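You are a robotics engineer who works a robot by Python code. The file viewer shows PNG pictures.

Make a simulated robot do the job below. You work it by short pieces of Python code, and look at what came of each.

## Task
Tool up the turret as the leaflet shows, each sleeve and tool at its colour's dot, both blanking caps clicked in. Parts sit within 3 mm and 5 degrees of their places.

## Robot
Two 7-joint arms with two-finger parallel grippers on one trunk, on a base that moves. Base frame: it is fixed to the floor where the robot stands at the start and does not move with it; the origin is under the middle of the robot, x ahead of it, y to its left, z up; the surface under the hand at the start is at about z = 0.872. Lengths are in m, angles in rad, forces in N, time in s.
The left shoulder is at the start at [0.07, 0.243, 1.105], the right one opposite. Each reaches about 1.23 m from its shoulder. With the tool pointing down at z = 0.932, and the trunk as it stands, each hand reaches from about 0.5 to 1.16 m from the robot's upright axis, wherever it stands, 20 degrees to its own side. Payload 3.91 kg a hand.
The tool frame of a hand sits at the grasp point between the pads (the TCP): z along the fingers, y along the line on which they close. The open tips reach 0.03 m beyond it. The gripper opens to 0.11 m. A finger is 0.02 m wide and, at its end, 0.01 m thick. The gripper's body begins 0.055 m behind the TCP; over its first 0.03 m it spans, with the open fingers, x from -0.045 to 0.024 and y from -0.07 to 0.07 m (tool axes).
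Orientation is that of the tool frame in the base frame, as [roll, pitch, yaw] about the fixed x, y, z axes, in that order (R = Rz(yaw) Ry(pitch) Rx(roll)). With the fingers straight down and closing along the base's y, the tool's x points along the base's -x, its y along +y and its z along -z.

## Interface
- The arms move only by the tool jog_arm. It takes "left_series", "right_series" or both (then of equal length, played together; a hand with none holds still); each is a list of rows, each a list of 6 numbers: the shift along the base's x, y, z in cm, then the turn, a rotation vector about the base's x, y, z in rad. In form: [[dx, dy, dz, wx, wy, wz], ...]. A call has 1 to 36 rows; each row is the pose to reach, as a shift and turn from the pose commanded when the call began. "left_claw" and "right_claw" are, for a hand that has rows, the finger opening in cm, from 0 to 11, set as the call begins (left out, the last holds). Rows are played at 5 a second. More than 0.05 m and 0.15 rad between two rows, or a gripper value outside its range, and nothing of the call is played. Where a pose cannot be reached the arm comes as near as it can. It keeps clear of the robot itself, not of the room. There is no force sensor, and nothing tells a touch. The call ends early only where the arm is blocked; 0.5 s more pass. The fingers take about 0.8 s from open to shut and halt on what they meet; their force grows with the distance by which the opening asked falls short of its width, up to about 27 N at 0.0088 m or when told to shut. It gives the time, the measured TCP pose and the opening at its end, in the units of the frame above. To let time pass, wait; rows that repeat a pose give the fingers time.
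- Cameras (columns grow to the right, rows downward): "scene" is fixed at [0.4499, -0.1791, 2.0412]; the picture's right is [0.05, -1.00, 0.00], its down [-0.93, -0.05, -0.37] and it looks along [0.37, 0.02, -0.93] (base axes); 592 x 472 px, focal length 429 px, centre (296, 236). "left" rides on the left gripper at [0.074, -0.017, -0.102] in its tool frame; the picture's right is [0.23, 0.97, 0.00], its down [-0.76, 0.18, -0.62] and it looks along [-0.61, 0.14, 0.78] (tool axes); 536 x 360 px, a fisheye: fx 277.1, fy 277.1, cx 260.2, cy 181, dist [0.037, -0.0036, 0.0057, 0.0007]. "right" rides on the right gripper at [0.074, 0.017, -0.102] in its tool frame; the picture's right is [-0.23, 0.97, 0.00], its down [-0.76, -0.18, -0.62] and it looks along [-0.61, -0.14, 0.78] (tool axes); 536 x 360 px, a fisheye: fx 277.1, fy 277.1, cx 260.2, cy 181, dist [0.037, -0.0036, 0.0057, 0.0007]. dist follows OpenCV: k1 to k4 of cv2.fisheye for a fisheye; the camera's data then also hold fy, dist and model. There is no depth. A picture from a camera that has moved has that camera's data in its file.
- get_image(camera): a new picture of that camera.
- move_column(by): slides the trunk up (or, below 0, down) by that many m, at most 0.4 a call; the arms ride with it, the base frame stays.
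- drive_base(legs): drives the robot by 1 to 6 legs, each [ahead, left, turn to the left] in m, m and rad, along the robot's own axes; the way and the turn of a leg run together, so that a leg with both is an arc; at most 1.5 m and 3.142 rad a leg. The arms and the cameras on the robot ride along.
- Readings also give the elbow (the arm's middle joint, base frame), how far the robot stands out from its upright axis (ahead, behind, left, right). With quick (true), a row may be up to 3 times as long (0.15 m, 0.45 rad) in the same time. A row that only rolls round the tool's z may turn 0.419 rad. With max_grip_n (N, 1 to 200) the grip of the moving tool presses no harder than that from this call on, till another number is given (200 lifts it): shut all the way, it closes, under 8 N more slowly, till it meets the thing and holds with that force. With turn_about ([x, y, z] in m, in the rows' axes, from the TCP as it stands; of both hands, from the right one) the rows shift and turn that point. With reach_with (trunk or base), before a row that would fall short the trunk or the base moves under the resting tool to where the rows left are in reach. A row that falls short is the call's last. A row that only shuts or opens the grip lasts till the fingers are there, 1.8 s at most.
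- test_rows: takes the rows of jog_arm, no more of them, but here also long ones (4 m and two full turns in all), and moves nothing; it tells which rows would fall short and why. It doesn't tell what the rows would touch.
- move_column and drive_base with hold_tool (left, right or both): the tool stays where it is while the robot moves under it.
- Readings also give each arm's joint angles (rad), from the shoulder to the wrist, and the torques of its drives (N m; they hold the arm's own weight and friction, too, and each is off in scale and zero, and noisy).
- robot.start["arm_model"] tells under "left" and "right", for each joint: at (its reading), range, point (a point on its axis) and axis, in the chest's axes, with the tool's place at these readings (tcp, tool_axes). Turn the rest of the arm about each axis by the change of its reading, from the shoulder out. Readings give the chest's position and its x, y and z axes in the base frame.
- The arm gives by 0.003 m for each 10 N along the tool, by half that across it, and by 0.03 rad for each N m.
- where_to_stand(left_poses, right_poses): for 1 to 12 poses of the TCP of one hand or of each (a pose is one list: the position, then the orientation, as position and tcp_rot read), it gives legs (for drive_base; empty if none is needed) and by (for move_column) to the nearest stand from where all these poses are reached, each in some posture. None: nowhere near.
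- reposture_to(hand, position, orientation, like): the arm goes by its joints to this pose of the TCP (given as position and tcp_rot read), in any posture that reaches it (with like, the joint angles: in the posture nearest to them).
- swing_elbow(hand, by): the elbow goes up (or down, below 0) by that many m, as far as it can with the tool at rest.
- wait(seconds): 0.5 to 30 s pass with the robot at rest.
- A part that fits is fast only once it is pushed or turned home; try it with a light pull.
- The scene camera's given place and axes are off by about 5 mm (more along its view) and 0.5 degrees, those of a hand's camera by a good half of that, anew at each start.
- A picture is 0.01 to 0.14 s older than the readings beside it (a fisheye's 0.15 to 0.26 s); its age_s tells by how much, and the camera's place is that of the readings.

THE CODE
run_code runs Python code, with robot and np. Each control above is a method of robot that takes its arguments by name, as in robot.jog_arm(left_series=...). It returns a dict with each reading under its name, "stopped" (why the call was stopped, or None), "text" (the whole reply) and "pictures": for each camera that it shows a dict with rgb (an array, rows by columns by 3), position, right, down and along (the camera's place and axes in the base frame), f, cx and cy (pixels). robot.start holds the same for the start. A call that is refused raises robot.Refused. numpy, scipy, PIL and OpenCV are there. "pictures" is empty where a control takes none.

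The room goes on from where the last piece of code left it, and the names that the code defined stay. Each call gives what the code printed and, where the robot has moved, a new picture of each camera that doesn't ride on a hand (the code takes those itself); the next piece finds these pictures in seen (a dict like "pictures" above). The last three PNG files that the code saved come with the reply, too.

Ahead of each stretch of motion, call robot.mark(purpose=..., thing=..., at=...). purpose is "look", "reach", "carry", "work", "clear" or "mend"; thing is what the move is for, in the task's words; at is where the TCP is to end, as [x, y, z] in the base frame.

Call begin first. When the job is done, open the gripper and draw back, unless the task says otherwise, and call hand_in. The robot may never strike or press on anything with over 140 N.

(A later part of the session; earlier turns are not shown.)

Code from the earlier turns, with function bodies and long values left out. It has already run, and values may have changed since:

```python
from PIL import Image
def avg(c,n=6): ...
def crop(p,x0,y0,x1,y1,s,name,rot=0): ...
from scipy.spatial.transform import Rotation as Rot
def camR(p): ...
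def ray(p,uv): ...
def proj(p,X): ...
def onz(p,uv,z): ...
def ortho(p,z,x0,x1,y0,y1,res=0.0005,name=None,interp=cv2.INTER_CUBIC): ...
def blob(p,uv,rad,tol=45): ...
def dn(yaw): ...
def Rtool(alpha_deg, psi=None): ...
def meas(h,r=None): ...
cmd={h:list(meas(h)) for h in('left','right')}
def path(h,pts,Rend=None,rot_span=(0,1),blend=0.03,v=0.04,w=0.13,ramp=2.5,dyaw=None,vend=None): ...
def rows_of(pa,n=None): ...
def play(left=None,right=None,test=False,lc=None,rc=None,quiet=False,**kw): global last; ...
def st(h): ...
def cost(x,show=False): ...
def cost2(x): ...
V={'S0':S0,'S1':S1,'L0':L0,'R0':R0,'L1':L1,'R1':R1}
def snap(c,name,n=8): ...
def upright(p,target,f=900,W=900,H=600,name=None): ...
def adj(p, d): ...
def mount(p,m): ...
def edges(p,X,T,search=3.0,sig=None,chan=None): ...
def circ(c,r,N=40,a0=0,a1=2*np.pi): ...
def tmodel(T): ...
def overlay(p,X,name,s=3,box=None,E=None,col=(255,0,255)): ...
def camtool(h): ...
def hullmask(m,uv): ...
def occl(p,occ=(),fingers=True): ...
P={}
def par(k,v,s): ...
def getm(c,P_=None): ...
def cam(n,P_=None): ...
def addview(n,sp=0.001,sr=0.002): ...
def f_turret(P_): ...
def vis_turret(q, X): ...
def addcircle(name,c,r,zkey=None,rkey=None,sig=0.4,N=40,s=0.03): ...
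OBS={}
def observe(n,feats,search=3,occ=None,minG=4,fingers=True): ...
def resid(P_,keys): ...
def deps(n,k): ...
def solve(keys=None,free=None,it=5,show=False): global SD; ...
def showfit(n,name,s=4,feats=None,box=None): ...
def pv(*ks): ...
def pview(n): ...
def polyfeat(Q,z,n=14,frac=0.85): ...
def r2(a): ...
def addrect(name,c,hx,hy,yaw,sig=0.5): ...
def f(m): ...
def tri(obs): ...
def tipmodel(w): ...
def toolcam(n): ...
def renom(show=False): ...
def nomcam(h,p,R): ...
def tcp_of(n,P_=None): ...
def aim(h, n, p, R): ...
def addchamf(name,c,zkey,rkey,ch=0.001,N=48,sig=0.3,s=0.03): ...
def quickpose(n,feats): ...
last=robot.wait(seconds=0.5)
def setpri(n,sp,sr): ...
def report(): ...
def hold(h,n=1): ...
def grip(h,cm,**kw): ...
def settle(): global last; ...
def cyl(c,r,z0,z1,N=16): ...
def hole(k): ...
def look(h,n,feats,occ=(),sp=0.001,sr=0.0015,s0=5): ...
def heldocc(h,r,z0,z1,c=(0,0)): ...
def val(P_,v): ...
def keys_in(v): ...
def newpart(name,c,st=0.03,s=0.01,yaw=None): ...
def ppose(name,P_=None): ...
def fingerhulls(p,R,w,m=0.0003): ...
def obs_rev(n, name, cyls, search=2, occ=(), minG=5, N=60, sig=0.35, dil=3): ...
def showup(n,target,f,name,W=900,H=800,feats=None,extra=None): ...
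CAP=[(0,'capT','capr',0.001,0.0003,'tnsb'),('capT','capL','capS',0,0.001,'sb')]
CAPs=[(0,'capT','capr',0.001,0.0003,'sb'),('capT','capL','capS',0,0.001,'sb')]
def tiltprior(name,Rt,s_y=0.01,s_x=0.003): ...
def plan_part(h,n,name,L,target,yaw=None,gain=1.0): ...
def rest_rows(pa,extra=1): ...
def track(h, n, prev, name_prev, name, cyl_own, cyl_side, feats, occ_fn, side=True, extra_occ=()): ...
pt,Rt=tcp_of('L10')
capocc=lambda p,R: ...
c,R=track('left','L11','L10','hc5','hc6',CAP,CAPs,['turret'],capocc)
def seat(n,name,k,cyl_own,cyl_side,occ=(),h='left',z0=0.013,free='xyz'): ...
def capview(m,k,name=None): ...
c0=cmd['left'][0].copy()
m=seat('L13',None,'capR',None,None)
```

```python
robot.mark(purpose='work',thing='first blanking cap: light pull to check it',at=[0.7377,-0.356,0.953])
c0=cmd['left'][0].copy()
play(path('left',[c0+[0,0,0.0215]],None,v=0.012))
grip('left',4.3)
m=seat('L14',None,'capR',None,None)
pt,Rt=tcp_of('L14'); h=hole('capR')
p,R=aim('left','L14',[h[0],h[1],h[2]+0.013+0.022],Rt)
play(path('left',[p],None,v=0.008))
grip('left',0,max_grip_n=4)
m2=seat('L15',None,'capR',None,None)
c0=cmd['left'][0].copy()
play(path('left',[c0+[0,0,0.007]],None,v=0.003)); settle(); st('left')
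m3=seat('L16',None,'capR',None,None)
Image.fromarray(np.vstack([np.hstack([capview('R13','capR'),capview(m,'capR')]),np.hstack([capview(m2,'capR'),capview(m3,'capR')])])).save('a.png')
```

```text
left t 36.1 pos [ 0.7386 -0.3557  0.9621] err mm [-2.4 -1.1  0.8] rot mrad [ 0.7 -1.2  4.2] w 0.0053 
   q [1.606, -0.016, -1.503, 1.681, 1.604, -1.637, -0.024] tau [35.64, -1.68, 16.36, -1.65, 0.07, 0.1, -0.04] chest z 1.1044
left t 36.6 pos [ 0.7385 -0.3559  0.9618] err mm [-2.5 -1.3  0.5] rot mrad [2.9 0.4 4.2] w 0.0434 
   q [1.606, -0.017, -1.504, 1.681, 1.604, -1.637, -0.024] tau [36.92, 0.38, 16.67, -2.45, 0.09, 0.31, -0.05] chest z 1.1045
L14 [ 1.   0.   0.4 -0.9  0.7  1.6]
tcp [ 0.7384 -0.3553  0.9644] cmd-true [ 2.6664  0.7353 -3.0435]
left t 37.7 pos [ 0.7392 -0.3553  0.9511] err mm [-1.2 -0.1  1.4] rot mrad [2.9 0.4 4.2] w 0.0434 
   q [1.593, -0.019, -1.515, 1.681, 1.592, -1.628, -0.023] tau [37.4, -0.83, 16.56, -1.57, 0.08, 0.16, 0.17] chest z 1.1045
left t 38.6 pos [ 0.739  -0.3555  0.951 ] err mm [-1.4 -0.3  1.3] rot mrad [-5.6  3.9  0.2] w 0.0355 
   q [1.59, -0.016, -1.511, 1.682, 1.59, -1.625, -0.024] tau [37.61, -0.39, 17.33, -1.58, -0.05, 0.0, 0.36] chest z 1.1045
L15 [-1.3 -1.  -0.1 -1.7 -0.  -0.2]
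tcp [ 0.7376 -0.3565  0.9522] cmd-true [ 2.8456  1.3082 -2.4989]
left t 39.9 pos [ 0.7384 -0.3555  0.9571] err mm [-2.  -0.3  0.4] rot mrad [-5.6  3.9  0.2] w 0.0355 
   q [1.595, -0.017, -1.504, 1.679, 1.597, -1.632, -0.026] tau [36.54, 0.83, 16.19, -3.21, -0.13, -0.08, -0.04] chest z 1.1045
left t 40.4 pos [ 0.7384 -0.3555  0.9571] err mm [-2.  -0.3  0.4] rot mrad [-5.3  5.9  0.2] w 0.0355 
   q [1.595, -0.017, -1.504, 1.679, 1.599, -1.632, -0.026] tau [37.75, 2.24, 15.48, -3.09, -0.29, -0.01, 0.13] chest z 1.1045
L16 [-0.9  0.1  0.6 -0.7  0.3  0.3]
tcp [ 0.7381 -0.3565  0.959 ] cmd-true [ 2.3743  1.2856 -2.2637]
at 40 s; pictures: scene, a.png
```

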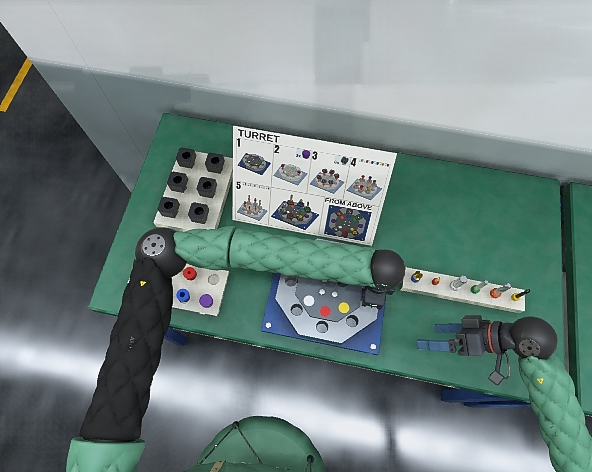

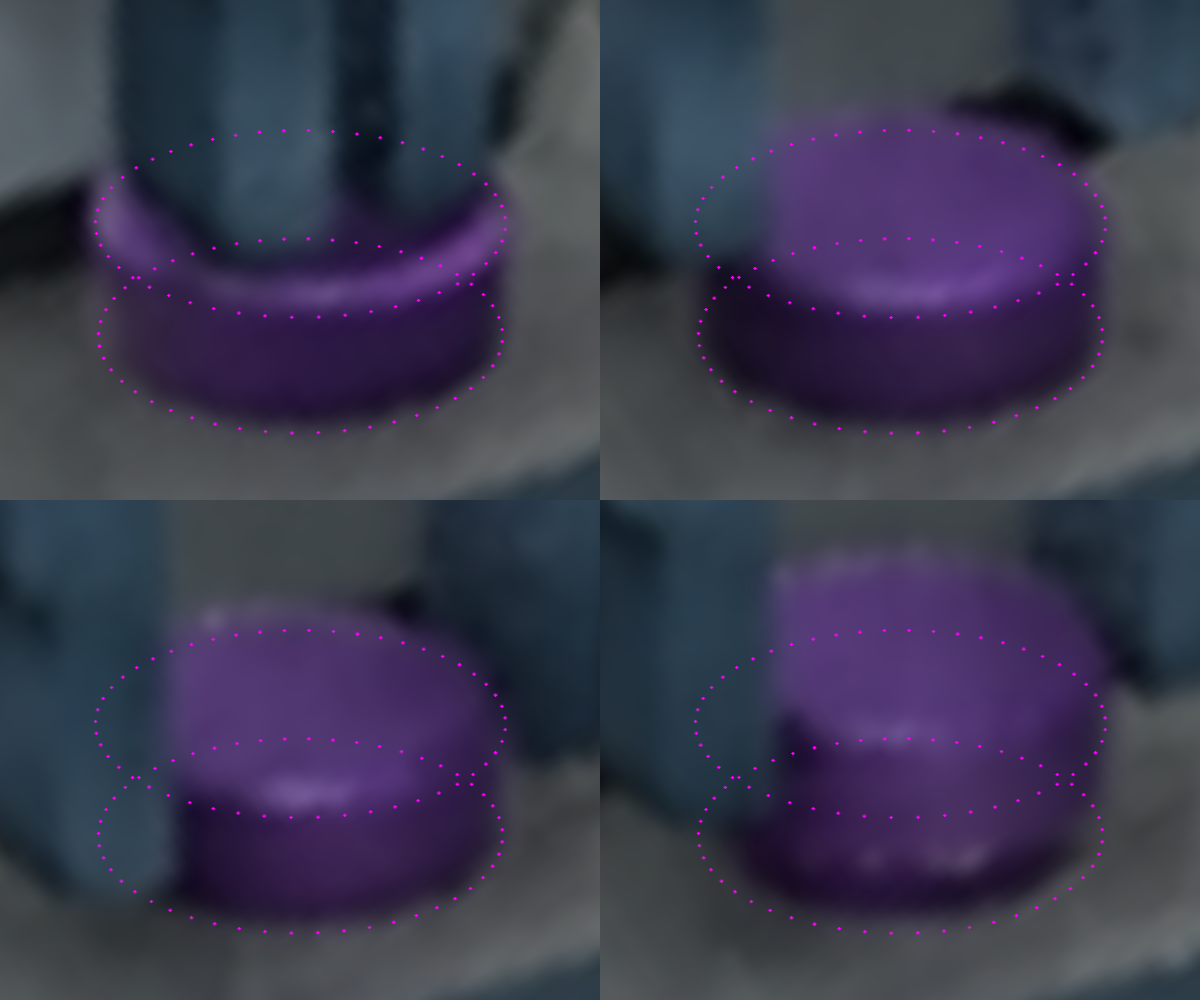

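```python
robot.mark(purpose='mend',thing='first blanking cap: lift clear and press home again',at=[0.7377,-0.356,0.953])
pt,Rt=tcp_of('L16'); newpart('hc7',pt+Rt.apply([0.0,0.0002,0.0225])); tiltprior('hc7',Rt)
c0=cmd['left'][0].copy()
play(path('left',[c0+[0,0,0.045]],None,v=0.015),quiet=True)
play(path('left',[c0+[0,0,0.014]],None,v=0.015)); settle()
c,R=track('left','L17','L16','hc7','hc8',CAP,CAPs,['turret'],capocc)
print('bottom - hole',(c+R.apply([0,0,-P['capL']])-hole('capR'))*1e3)
showup('L17',c-[0,0,0.015],2500,'a.png',feats=['hc8']); showup('R17',c-[0,0,0.02],3500,'b.png',feats=['hc8']);
```

```text
left t 43.1 pos [ 0.7379 -0.3553  0.973 ] err mm [-2.5 -0.1  2.3] rot mrad [-3.7  3.6  0.2] w 0.0355 
   q [1.616, -0.016, -1.491, 1.679, 1.62, -1.644, -0.026] tau [36.69, 0.42, 16.9, -2.0, 0.04, 0.12, -0.11] chest z 1.1013
L17 [ 0.  -0.7 -0.1 -1.1  0.  -0.3]
hc8 top [ 0.7383 -0.3543  0.9523] tilt [-18.3   1.8] in tool [ 0.9132  0.0396 22.1344] tcp [ 0.7381 -0.3552  0.9744] cmd-true [ 2.3294 -0.001  -3.7342]
bottom - hole [0.4224 1.1688 5.8128]
at 44 s; pictures: scene, a.png, b.png
```

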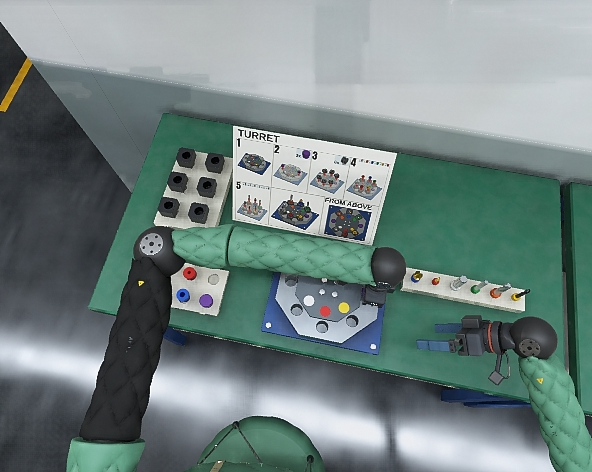

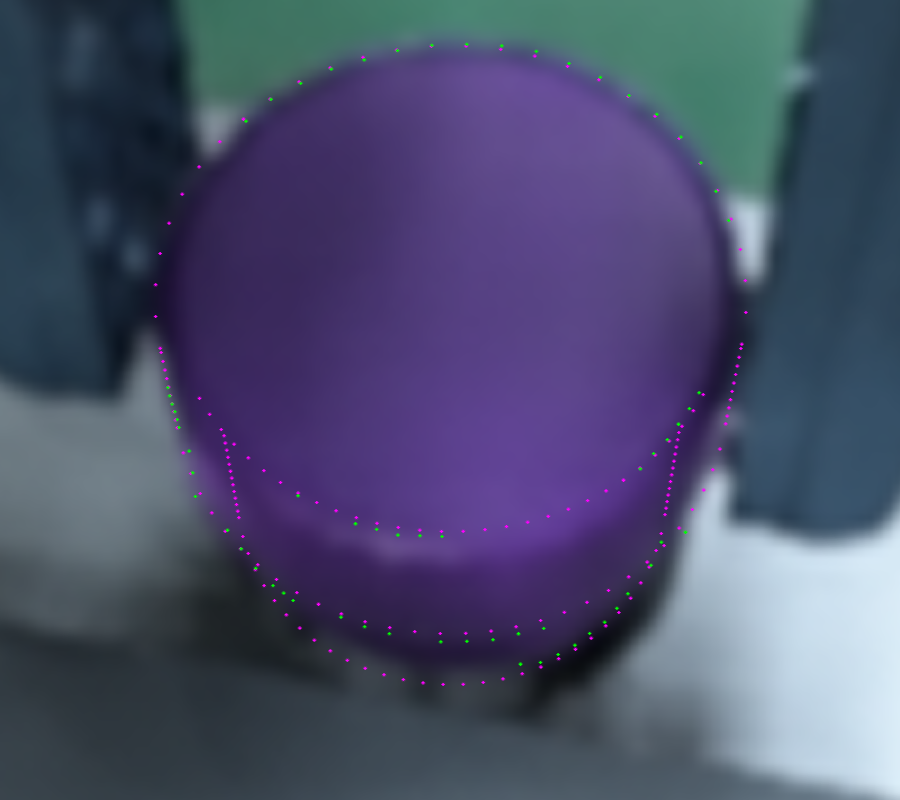

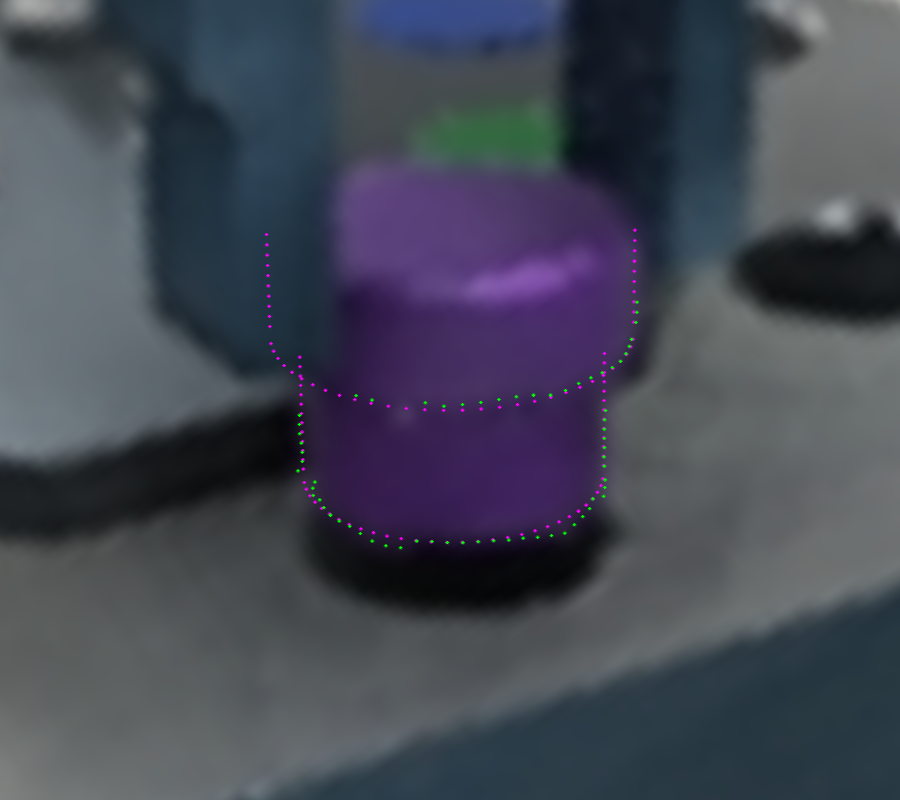

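```python
pt,Rt=tcp_of('L17'); fh=fingerhulls(pt,Rt,0.0355)
y=Rt.apply([0,1,0])
for a0 in(0.0,-0.06,-0.12):
    newpart('hc8',pt+Rt.apply([0.001,0,0.022])); tiltprior('hc8',Rt,0.1,0.012); P['hc8a']=a0*y[0]; P['hc8b']=a0*y[1]
    for s in(3,2,1.5,1.2):
        ks=[obs_rev('L17','hc8',CAP,s,fh),obs_rev('R17','hc8',CAPs,s,fh)]
        solve(ks,free=lambda a:a[:-1]=='hc8',it=3)
    pv(*['hc8'+k for k in 'xyzab']); c,R=ppose('hc8'); print('bottom - hole',(c+R.apply([0,0,-P['capL']])-hole('capR'))*1e3, np.mean(np.minimum(np.concatenate(resid(P,ks))**2,4)))
showup('L17',c-[0,0,0.015],2500,'a.png',feats=['hc8']); showup('R17',c-[0,0,0.02],3500,'b.png',feats=['hc8']);
```

```text
hc8x=738.23(0.12)  hc8y=-353.51(0.12)  hc8z=951.77(0.16)  hc8a=-101.54(8.27)  hc8b=27.21(10.11)
bottom - hole [-0.3315 -0.4725  5.429 ] 0.5631372771383618
hc8x=738.23(0.12)  hc8y=-353.51(0.12)  hc8z=951.77(0.16)  hc8a=-101.70(8.28)  hc8b=27.23(10.12)
bottom - hole [-0.3321 -0.4748  5.4292] 0.5773474193607597
hc8x=738.22(0.12)  hc8y=-353.51(0.12)  hc8z=951.77(0.16)  hc8a=-101.71(8.28)  hc8b=27.15(10.12)
bottom - hole [-0.3332 -0.4769  5.4289] 0.5721899646168955
at 44 s; pictures: a.png, b.png
```

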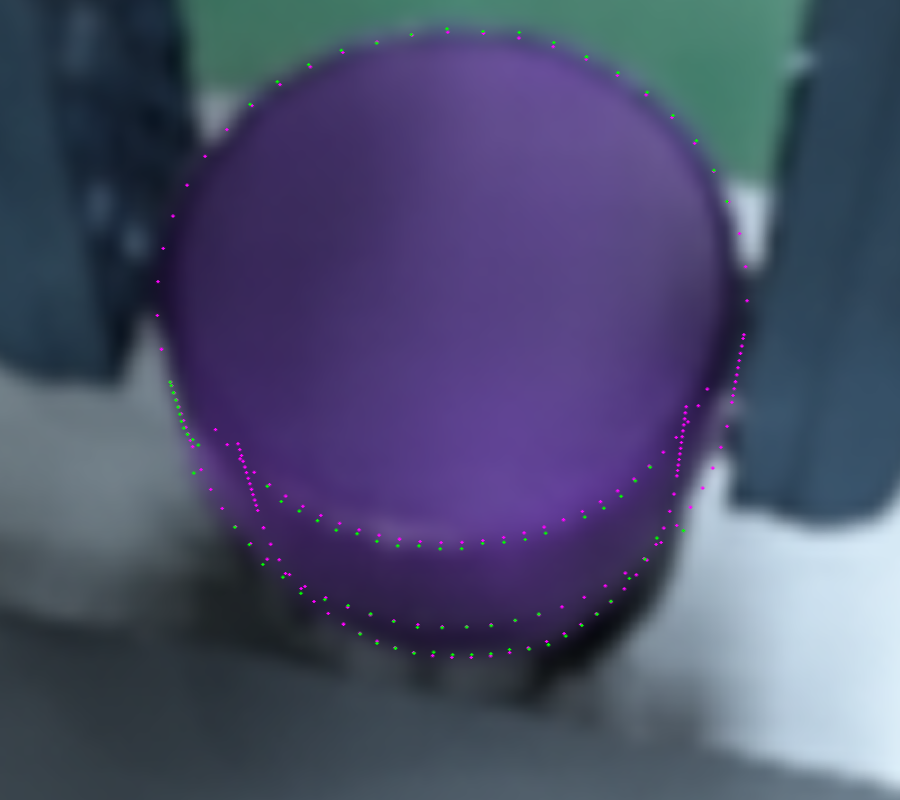

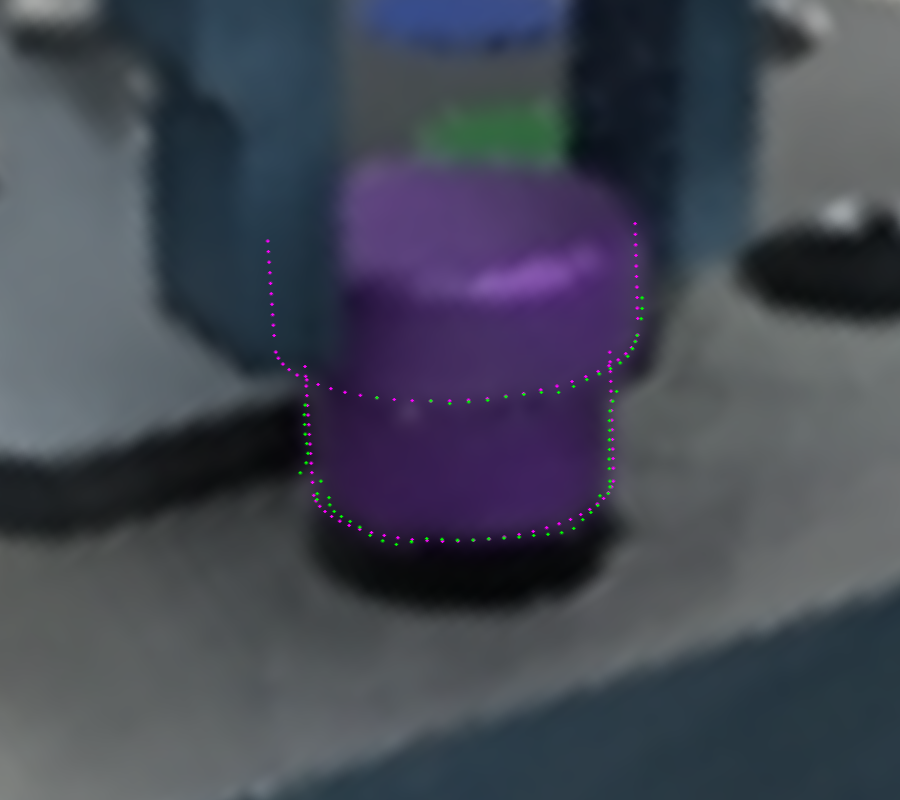

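```python
y=Rt.apply([0,1,0]); s_=P['hc8a']*y[0]+P['hc8b']*y[1]; P['hc8a'],P['hc8b']=s_*y[0],s_*y[1]+0.004
p,R=plan_part('left','L17','hc8',P['capL'],hole('capR')+[0,0,0.003])
play(path('left',[p],R,v=0.008,w=0.05)); settle()
def track(h,n,prev,name_prev,name,cyl_own,cyl_side,feats,occ_fn,side=True,extra_occ=(),sy=0.02,sx=0.004):
    pt0,Rt0=tcp_of(prev); c0,R0_=ppose(name_prev); rel=Rt0.inv().apply(c0-pt0); relR=Rt0.inv()*R0_
    look(h,n,feats,[occ_fn(*meas(h))]+list(extra_occ))
    pt,Rt=tcp_of(n); newpart(name,pt+Rt.apply(rel)); zr=relR.apply([0,0,1])
    tiltprior(name,Rt*Rot.from_rotvec([0,np.arctan2(-zr[0],-zr[2]),0]),sy,sx)
    fh=fingerhulls(pt,Rt,last[h+'_width']); o='right' if h=='left' else 'left'; m=o[0].upper()+n[1:]
    if side:
        snap(o,m); addview(m,0.0012,0.0015); V[m]['occ']=fh+[occ_fn(pt,Rt),cyl(pt,0.08,pt[2]+0.05,1.3)]+list(extra_occ)
        for s in(4,2,1.5):
            observe(m,['turret'],s); solve([(m,'turret')],free=lambda a:a.startswith(f'v{m}_'),it=2)
    for s in(3,2,1.5,1.2):
        ks=[obs_rev(n,name,cyl_own,s,fh)]+([obs_rev(m,name,cyl_side,s,fh)] if side else [])
        solve(ks,free=lambda a:a[:-1]==name,it=3)
    c,R=ppose(name); print(name,'top',c,'tilt',np.round([P[name+'a']*1e3,P[name+'b']*1e3],1),'in tool',Rt.inv().apply(c-pt)*1e3,'tcp',pt,'cmd-true',(cmd[h][0]-pt)*1e3)
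    return c,R
c,R=track('left','L18','L17','hc8','hc9',CAP,CAPs,['turret'],capocc)
print('bottom - hole',(c+R.apply([0,0,-P['capL']])-hole('capR'))*1e3)
showup('L18',c-[0,0,0.015],2500,'a.png',feats=['hc9']); showup('R18',c-[0,0,0.02],3500,'b.png',feats=['hc9']);
```

```text
left t 45.0 pos [ 0.7381 -0.3595  0.9676] err mm [-1.5  0.5 -0.5] rot mrad [ 2.5 -2.8  4.7] w 0.0355 
   q [1.644, -0.059, -1.525, 1.639, 1.63, -1.714, -0.021] tau [35.64, 1.66, 17.42, -2.52, 0.17, -0.15, -0.07] chest z 1.1014
L18 [ 0.2 -0.7  1.4 -0.7 -0.7 -0.5]
hc9 top [ 0.7378 -0.356   0.9482] tilt [-4.1 -5. ] in tool [ 1.7368 -0.0793 22.9002] tcp [ 0.7372 -0.3603  0.9707] cmd-true [ 2.4111  0.2769 -2.5989]
bottom - hole [ 0.1825 -0.2061  1.6671]
at 46 s; pictures: scene, a.png, b.png
```

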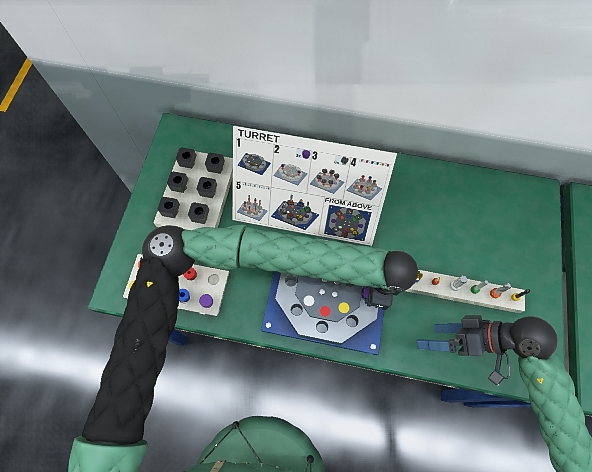

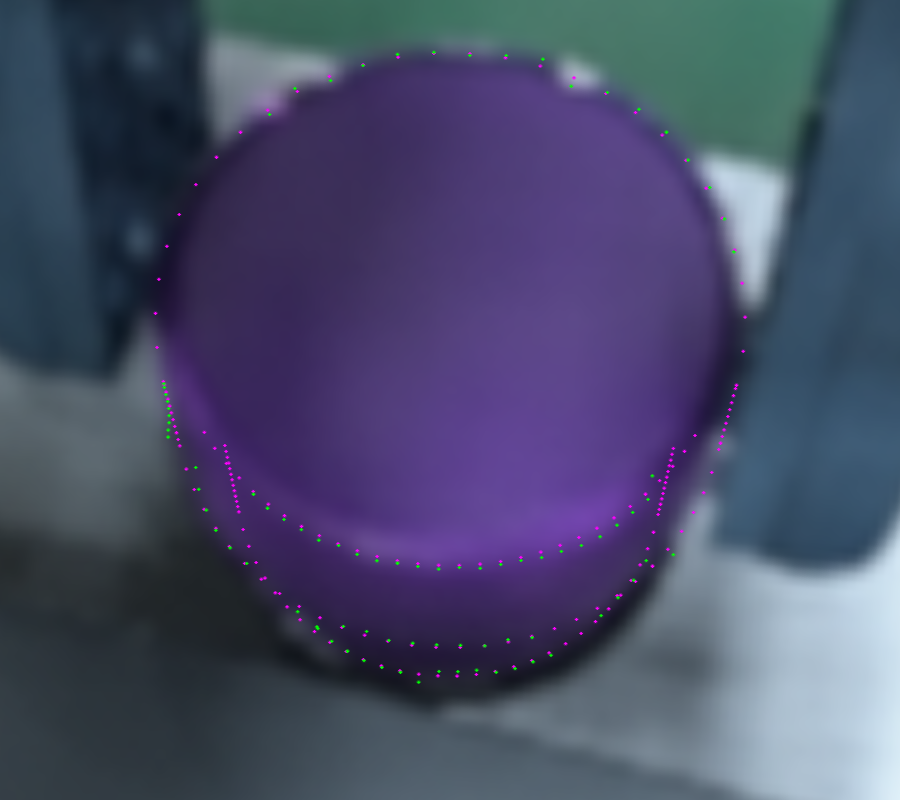

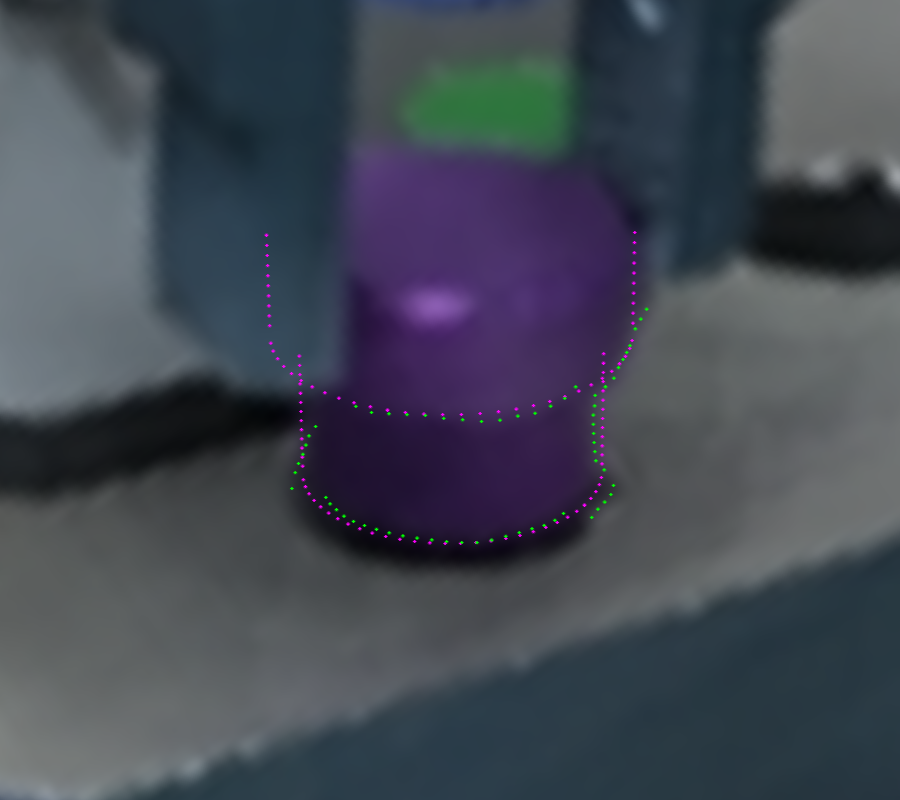

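```python
c0=cmd['left'][0].copy()
play(path('left',[c0+[0,0,-0.0195]],None,v=0.004)); settle()
m=seat('L19',None,'capR',None,None)
Image.fromarray(np.hstack([capview('R14','capR'),capview(m,'capR')])).save('a.png'); crop(V['L19'],160,60,360,240,4,'b.png')
```

```text
left t 47.4 pos [ 0.7382 -0.3594  0.9507] err mm [-1.4  0.6  2.1] rot mrad [ 1.6 -1.7  3.8] w 0.0358 
   q [1.625, -0.061, -1.539, 1.641, 1.611, -1.703, -0.021] tau [34.61, 1.29, 15.66, -2.4, -0.05, 0.35, 0.07] chest z 1.1014
L19 [-0.  -0.1  0.9 -0.3  1.1 -0.3]
tcp [ 0.737  -0.3604  0.9529] cmd-true [ 2.5569  0.3785 -4.2536]
at 48 s; pictures: scene, a.png, b.png
```

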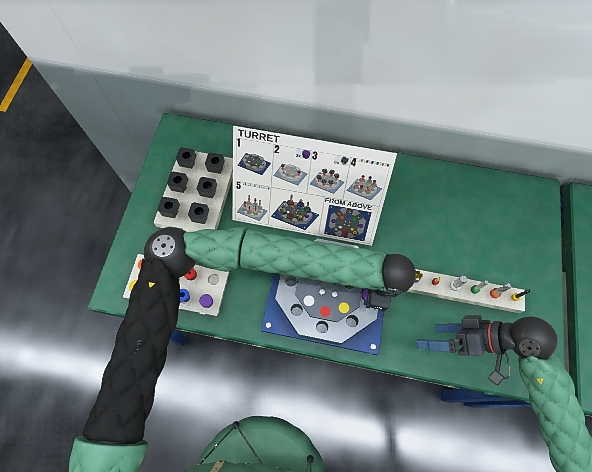

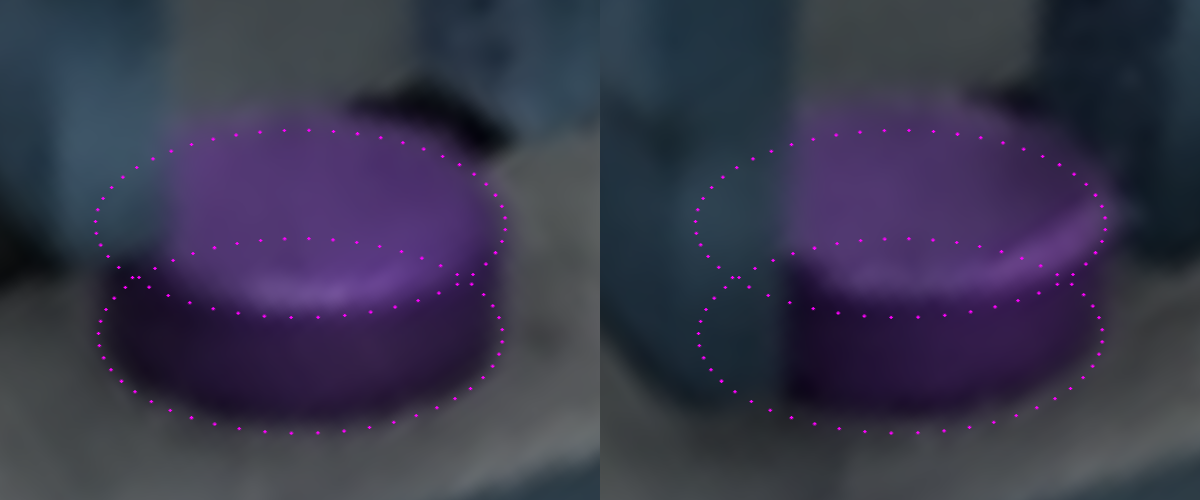

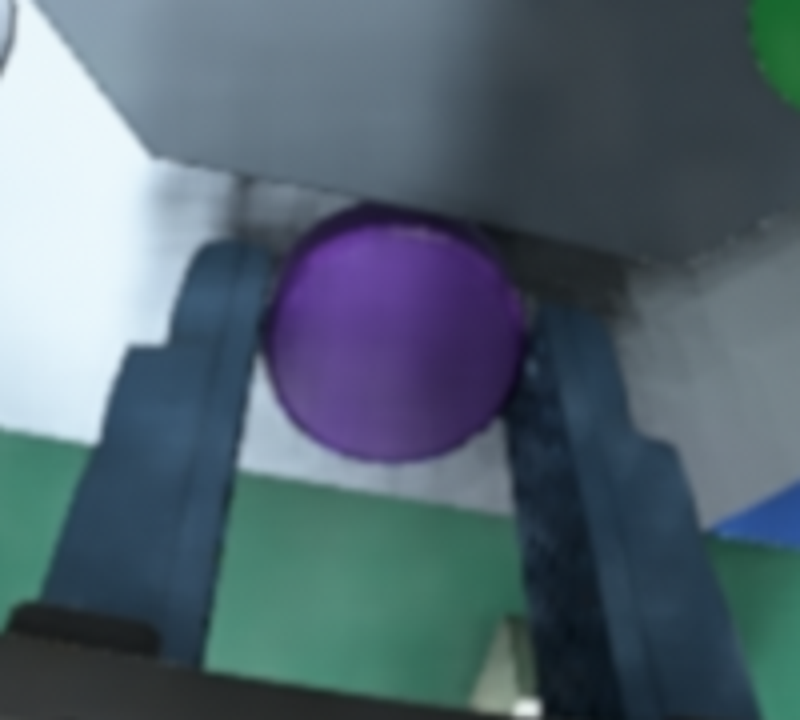

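```python
grip('left',0,max_grip_n=200)
robot.mark(purpose='work',thing='first blanking cap: press until it clicks',at=[0.7377,-0.36,0.951])
c0=cmd['left'][0].copy()
play(path('left',[c0+[0,0,-0.003]],None,v=0.003))
m1=seat('L20',None,'capR',None,None)
play(path('left',[c0+[0,0,-0.0075]],None,v=0.003))
m2=seat('L21',None,'capR',None,None)
Image.fromarray(np.vstack([np.hstack([capview('R14','capR'),capview('R19','capR')]),np.hstack([capview(m1,'capR'),capview(m2,'capR')])])).save('a.png')
```

```text
left t 48.7 pos [ 0.7383 -0.3595  0.9502] err mm [-1.3  0.5  1.6] rot mrad [ 1.8 -0.7  3.9] w 0.0349 
   q [1.625, -0.061, -1.539, 1.639, 1.613, -1.703, -0.021] tau [35.61, 2.59, 15.1, -3.24, -0.14, 0.41, -0.14] chest z 1.1013
left t 49.4 pos [ 0.7381 -0.3609  0.9508] err mm [-1.5 -0.9  5.2] rot mrad [ 4.9 -0.2  3. ] w 0.0349 
   q [1.625, -0.063, -1.541, 1.637, 1.611, -1.705, -0.021] tau [33.06, -3.06, 13.08, -1.98, -0.07, 1.64, 0.19] chest z 1.1017
L20 [-1.5  0.6  0.2 -1.  -0.1 -0.9]
tcp [ 0.7371 -0.3605  0.9525] cmd-true [ 2.4807  0.4951 -6.8235]
left t 50.4 pos [ 0.7362 -0.3595  0.95  ] err mm [-3.4  0.5  8.9] rot mrad [ 4.6 -2.1  3.8] w 0.0349 
   q [1.623, -0.065, -1.543, 1.635, 1.611, -1.705, -0.023] tau [29.16, -4.7, 9.59, -3.6, 0.01, 2.14, 0.12] chest z 1.101
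L21 [-0.1 -0.4  1.2 -0.7 -0.2 -1.2]
tcp [ 0.7369 -0.3603  0.9515] cmd-true [  2.689    0.3292 -10.3336]
at 50 s; pictures: scene, a.png
```

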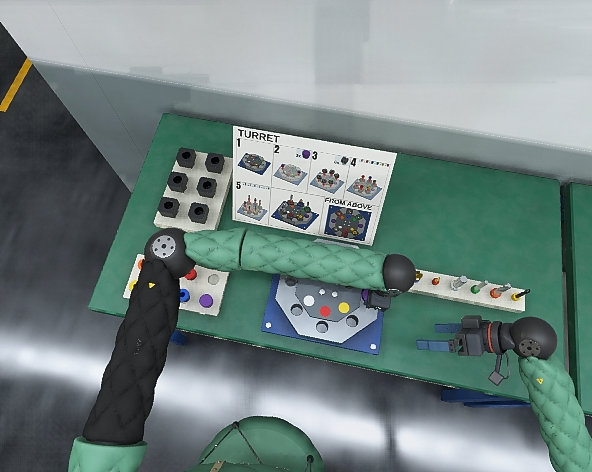

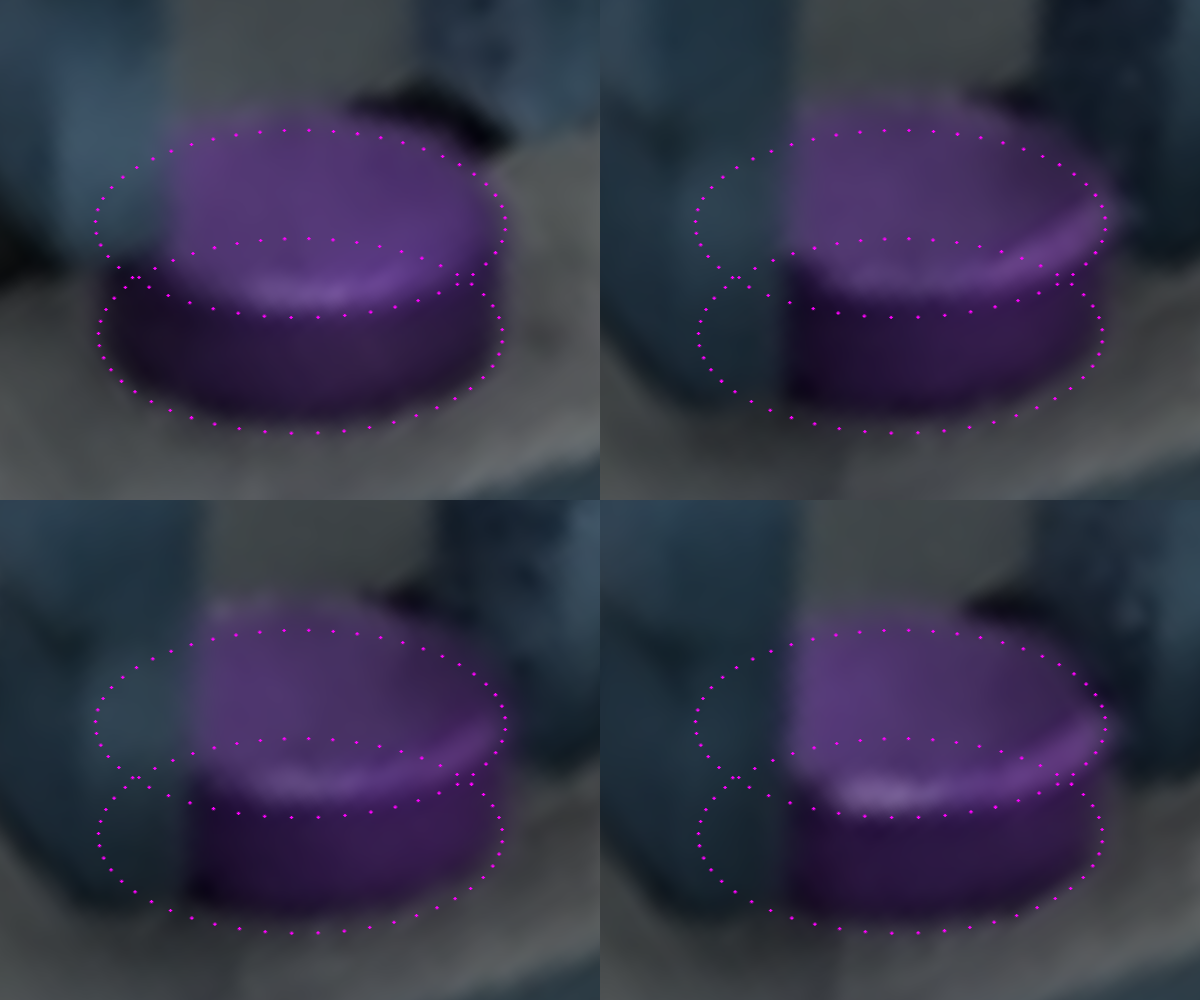

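```python
robot.mark(purpose='work',thing='first blanking cap: light pull to check it',at=[0.7377,-0.36,0.957])
c0=cmd['left'][0].copy()
play(path('left',[c0+[0,0,0.006]],None,v=0.004))
grip('left',0,max_grip_n=2)
m1=seat('L22',None,'capR',None,None)
c0=cmd['left'][0].copy()
play(path('left',[c0+[0,0,0.005]],None,v=0.002)); settle(); st('left')
m2=seat('L23',None,'capR',None,None)
Image.fromarray(np.vstack([np.hstack([capview('R14','capR'),capview('R21','capR')]),np.hstack([capview(m1,'capR'),capview(m2,'capR')])])).save('a.png')
```

```text
left t 51.3 pos [ 0.7362 -0.3595  0.95  ] err mm [-3.4  0.5  2.9] rot mrad [ 6.9 -0.4  4. ] w 0.0349 
   q [1.613, -0.063, -1.55, 1.639, 1.6, -1.7, -0.021] tau [34.06, -1.31, 15.71, -2.75, -0.35, 1.16, 0.1] chest z 1.1104
left t 52.1 pos [ 0.7379 -0.3619  0.9491] err mm [-1.7 -1.9  2. ] rot mrad [ 0.4  3.5 -1.6] w 0.0358 
   q [1.611, -0.063, -1.548, 1.639, 1.599, -1.696, -0.026] tau [35.05, 0.49, 15.09, -3.55, -0.28, 0.9, 0.09] chest z 1.1106
L22 [-1.3  0.8  1.1  0.5 -0.   0.4]
tcp [ 0.7368 -0.3609  0.9511] cmd-true [ 2.7378  0.9647 -3.9838]
left t 53.6 pos [ 0.7368 -0.3608  0.9519] err mm [-2.8 -0.8 -0.2] rot mrad [-3.2  0.1 -2.1] w 0.0359 
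   q [1.611, -0.059, -1.543, 1.644, 1.6, -1.696, -0.024] tau [38.25, 1.99, 18.3, -0.64, -0.2, -0.24, 0.0] chest z 1.1118
left t 54.1 pos [ 0.7368 -0.3608  0.9521] err mm [-2.8 -0.8 -0. ] rot mrad [-3.2  0.1 -2.1] w 0.0355 
   q [1.613, -0.059, -1.543, 1.644, 1.6, -1.696, -0.024] tau [37.51, 0.72, 18.13, -2.15, 0.0, -0.23, 0.09] chest z 1.1118
L23 [ 0.6  0.6  0.5 -0.3  0.2  1.1]
tcp [ 0.7367 -0.361   0.954 ] cmd-true [ 2.8266  0.9803 -1.8723]
at 54 s; pictures: scene, a.png
```

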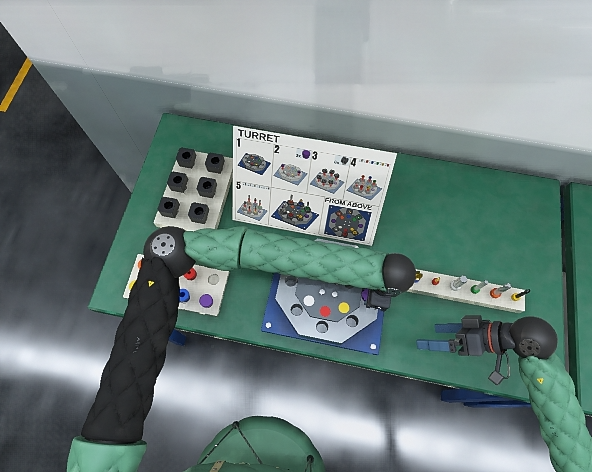

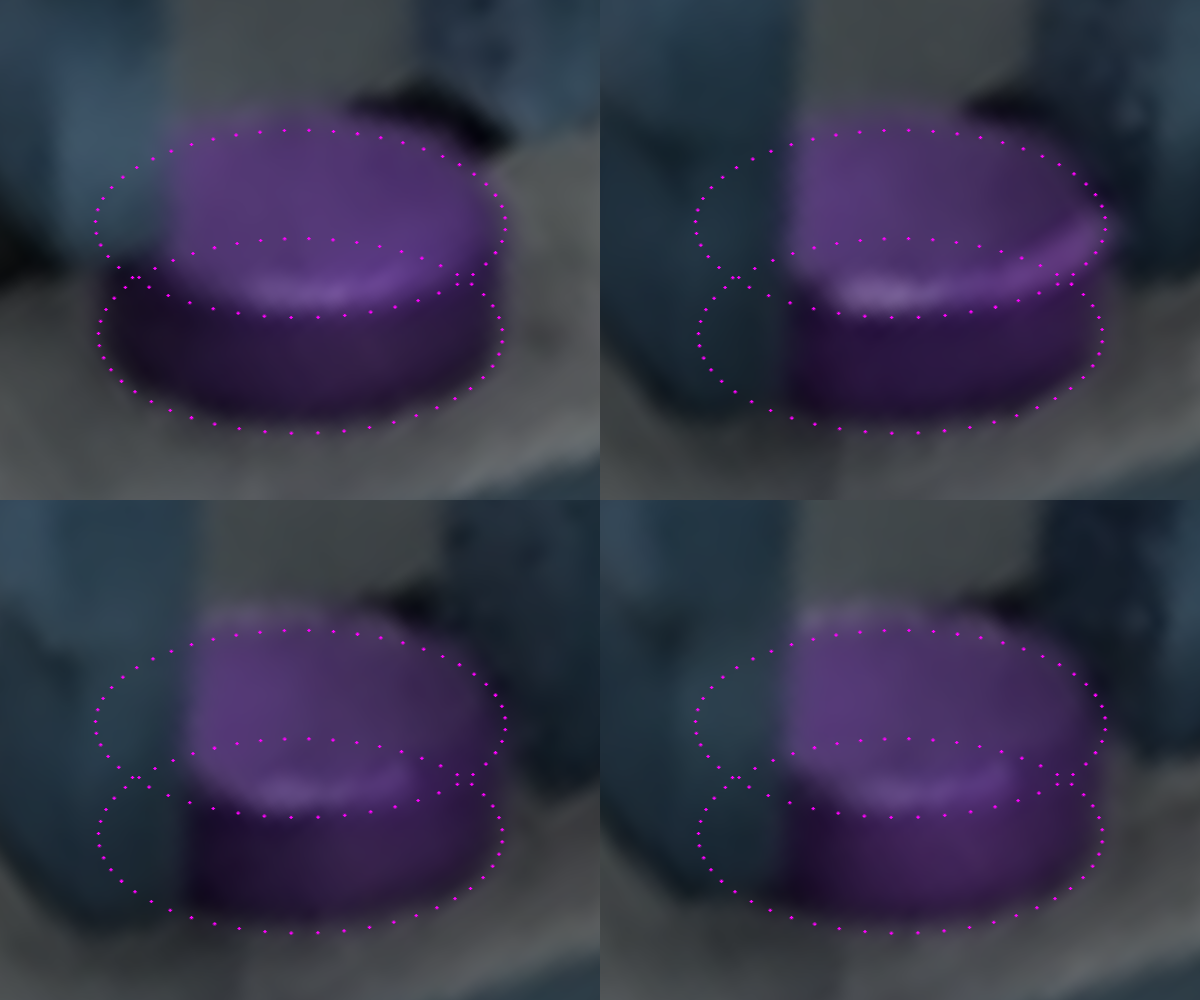

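```python
OFF={'left':np.array([0.0026,0.0007,-0.0033])}
robot.mark(purpose='clear',thing='first blanking cap',at=[0.7377,-0.36,1.0])
grip('left',5.2,max_grip_n=200,quiet=True)
c0=cmd['left'][0].copy(); tgt=np.array([P['capBx'],P['capBy'],0.94])+OFF['left']
robot.mark(purpose='reach',thing='second blanking cap',at=[P['capBx'],P['capBy'],0.917])
play(path('left',[[c0[0],c0[1],1.01],[tgt[0],tgt[1],1.0],tgt],Rtool(90),rot_span=(0.08,0.8),blend=[0.04,0.05])); settle()
look('left','L24',['capB','rackS','sred','sblue'])
def calkeys(): return [k for k in OBS if '@' not in k[1] and k[1]!='capA2' and k[0] in CAL]
CAL={'S1','L0','L1','L2','L3','L3c','L5','L6','L17','L18','L24','R0','R1','R2','R3','R5'}
solve(calkeys(),it=2); report(); pv('capBx','capBy','capz')
pt,Rt=tcp_of('L24'); print(pt,(cmd['left'][0]-pt)*1e3,(Rt*Rtool(90).inv()).as_rotvec()*1e3)
showfit('L24','a.png',3,box=[100,0,460,220])
snap('right','R24'); addview('R24',0.0012,0.0015); V['R24']['occ']=[cyl(hole('capR'),0.02,0.918,0.935)]
for s in(4,2,1.5):
    observe('R24',['turret'],s); solve([('R24','turret')],free=lambda a:a.startswith('vR24_'),it=2)
Image.fromarray(np.hstack([capview('R12','capR'),capview('R24','capR')])).save('b.png')
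```

```text
left t 58.3 pos [0.7096 0.0797 0.9412] err mm [-1.8 -0.8  4.5] rot mrad [ 1.7 -1.9 -0.4] w 0.0517 
   q [1.506, 0.836, -1.447, 2.285, 1.58, -1.655, -0.278] tau [28.0, 1.67, 15.43, -1.84, 0.11, 0.18, 0.16] chest z 1.1103
L24 [-0.7  0.  -0.1 -0.6 -0.4  1.1]
Tx=753.46(0.69)  Ty=-252.09(0.60)  Tyaw=-150.44(1.11)  Tzh=928.45(0.86)  Tzr=917.74(0.85)  Trd=65.96(0.11)  Trdot=13.97(0.03)  Trh=104.93(0.20)  Trhole=15.67(0.06)  Tah=86.14(0.16)  Tar=135.78(0.24)
mL [ 1.0398 -2.1521 -4.2998 -4.8103  0.7278  6.4712] mR [-1.5383  1.6301 -1.5063 -7.7678 -0.1534 -2.7716]
capBx=708.86(0.61)  capBy=79.95(0.55)  capz=895.75(0.91)
[0.7107 0.0802 0.9416] [ 0.6881  0.3233 -4.9362] [ 2.6943 -2.0174  1.0668]
at 59 s; pictures: scene, a.png, b.png
```

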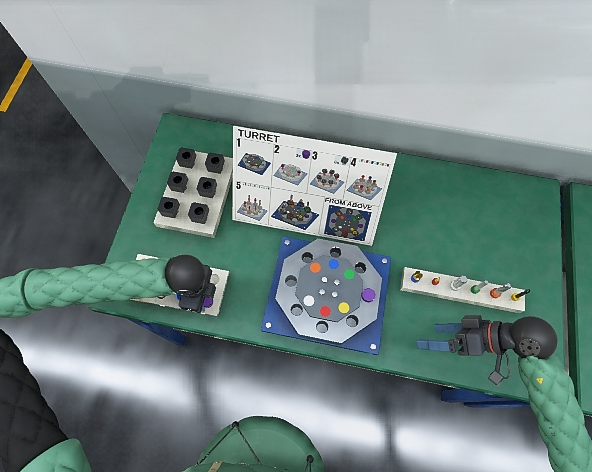

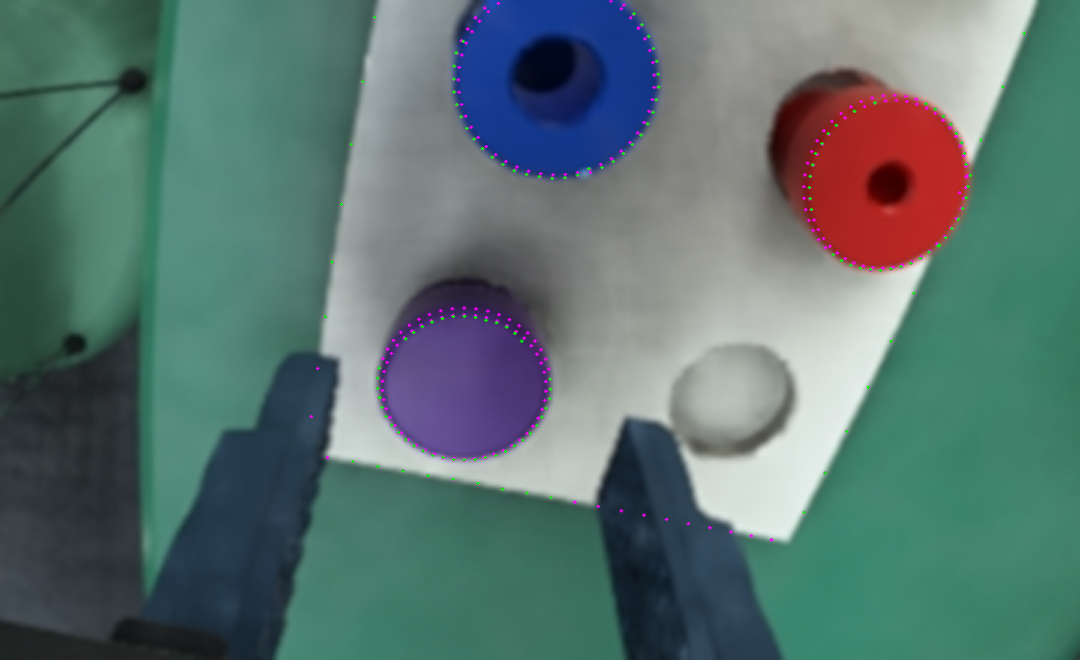

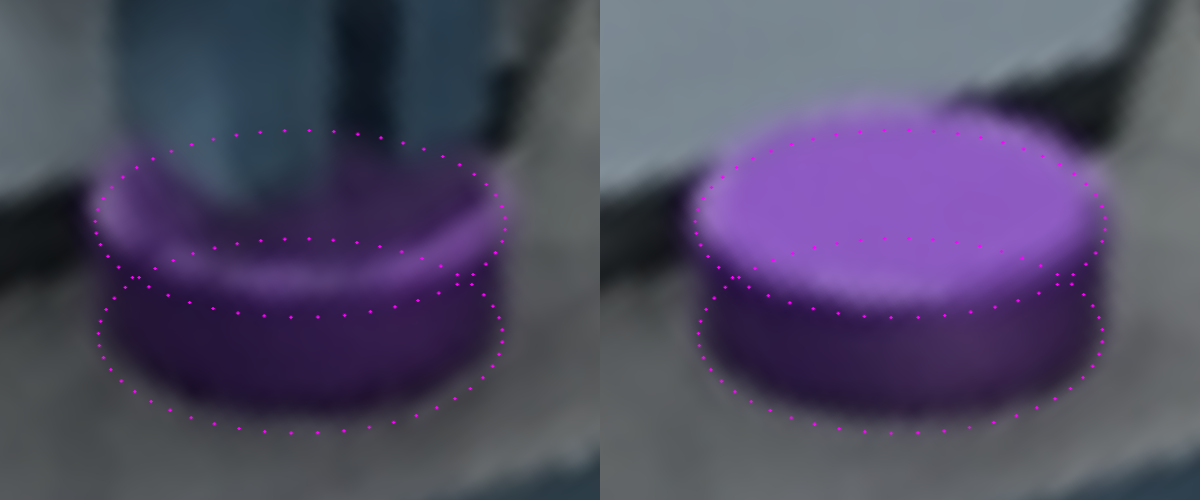

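```python
def refit(m,feats=['turret']):
    for s in(1.5,1.5):
        observe(m,feats,s); solve([(m,k) for k in feats],free=lambda a:a.startswith(f'v{m}_'),it=2)
def capedges(m,k):
    q=cam(m); h=hole(k); v=q['position']-h; az=np.arctan2(v[1],v[0]); out=[]
    for z,r,a0,a1 in((0.0007,P['capr'],az-0.35,az+0.9),(0.0118,P['capr'],az-0.3,az+0.6),(0.013,P['capr']-0.001,az+np.pi-0.3,az+np.pi+0.4)):
        X,T=circ(h+[0,0,z],r,24,a0,a1); e,n,g,ok=edges(q,X,T,2.0)
        dz=((proj(q,X+[0,0,0.001])-proj(q,X))*n).sum(1)
        out.append(z*1e3+np.median((((e-proj(q,X))*n).sum(1)/dz)[ok]))
    return np.round(out,2)
for m in('R8','R9','R12','R13','R14','R19','R20','R21','R22','R23','R24'):
    refit(m); print(m,capedges(m,'capR'))
Image.fromarray(np.vstack([np.hstack([capview('R12','capR'),capview('R14','capR')]),np.hstack([capview('R23','capR'),capview('R24','capR')])])).save('a.png')
```

```text
R8 [ 0.59 11.82 14.38]
R9 [ 0.41 11.61 14.04]
R12 [ 1.24 12.96 11.98]
R13 [ 0.59 11.58 11.87]
R14 [ 0.49 11.79 13.34]
R19 [ 1.19 12.96 15.15]
R20 [ 1.14 12.61 15.01]
R21 [ 0.54 11.57 13.57]
R22 [ 0.49 11.77 14.34]
R23 [ 0.48 11.84 14.42]
R24 [ 0.98 12.43 13.52]
at 59 s; pictures: a.png
```

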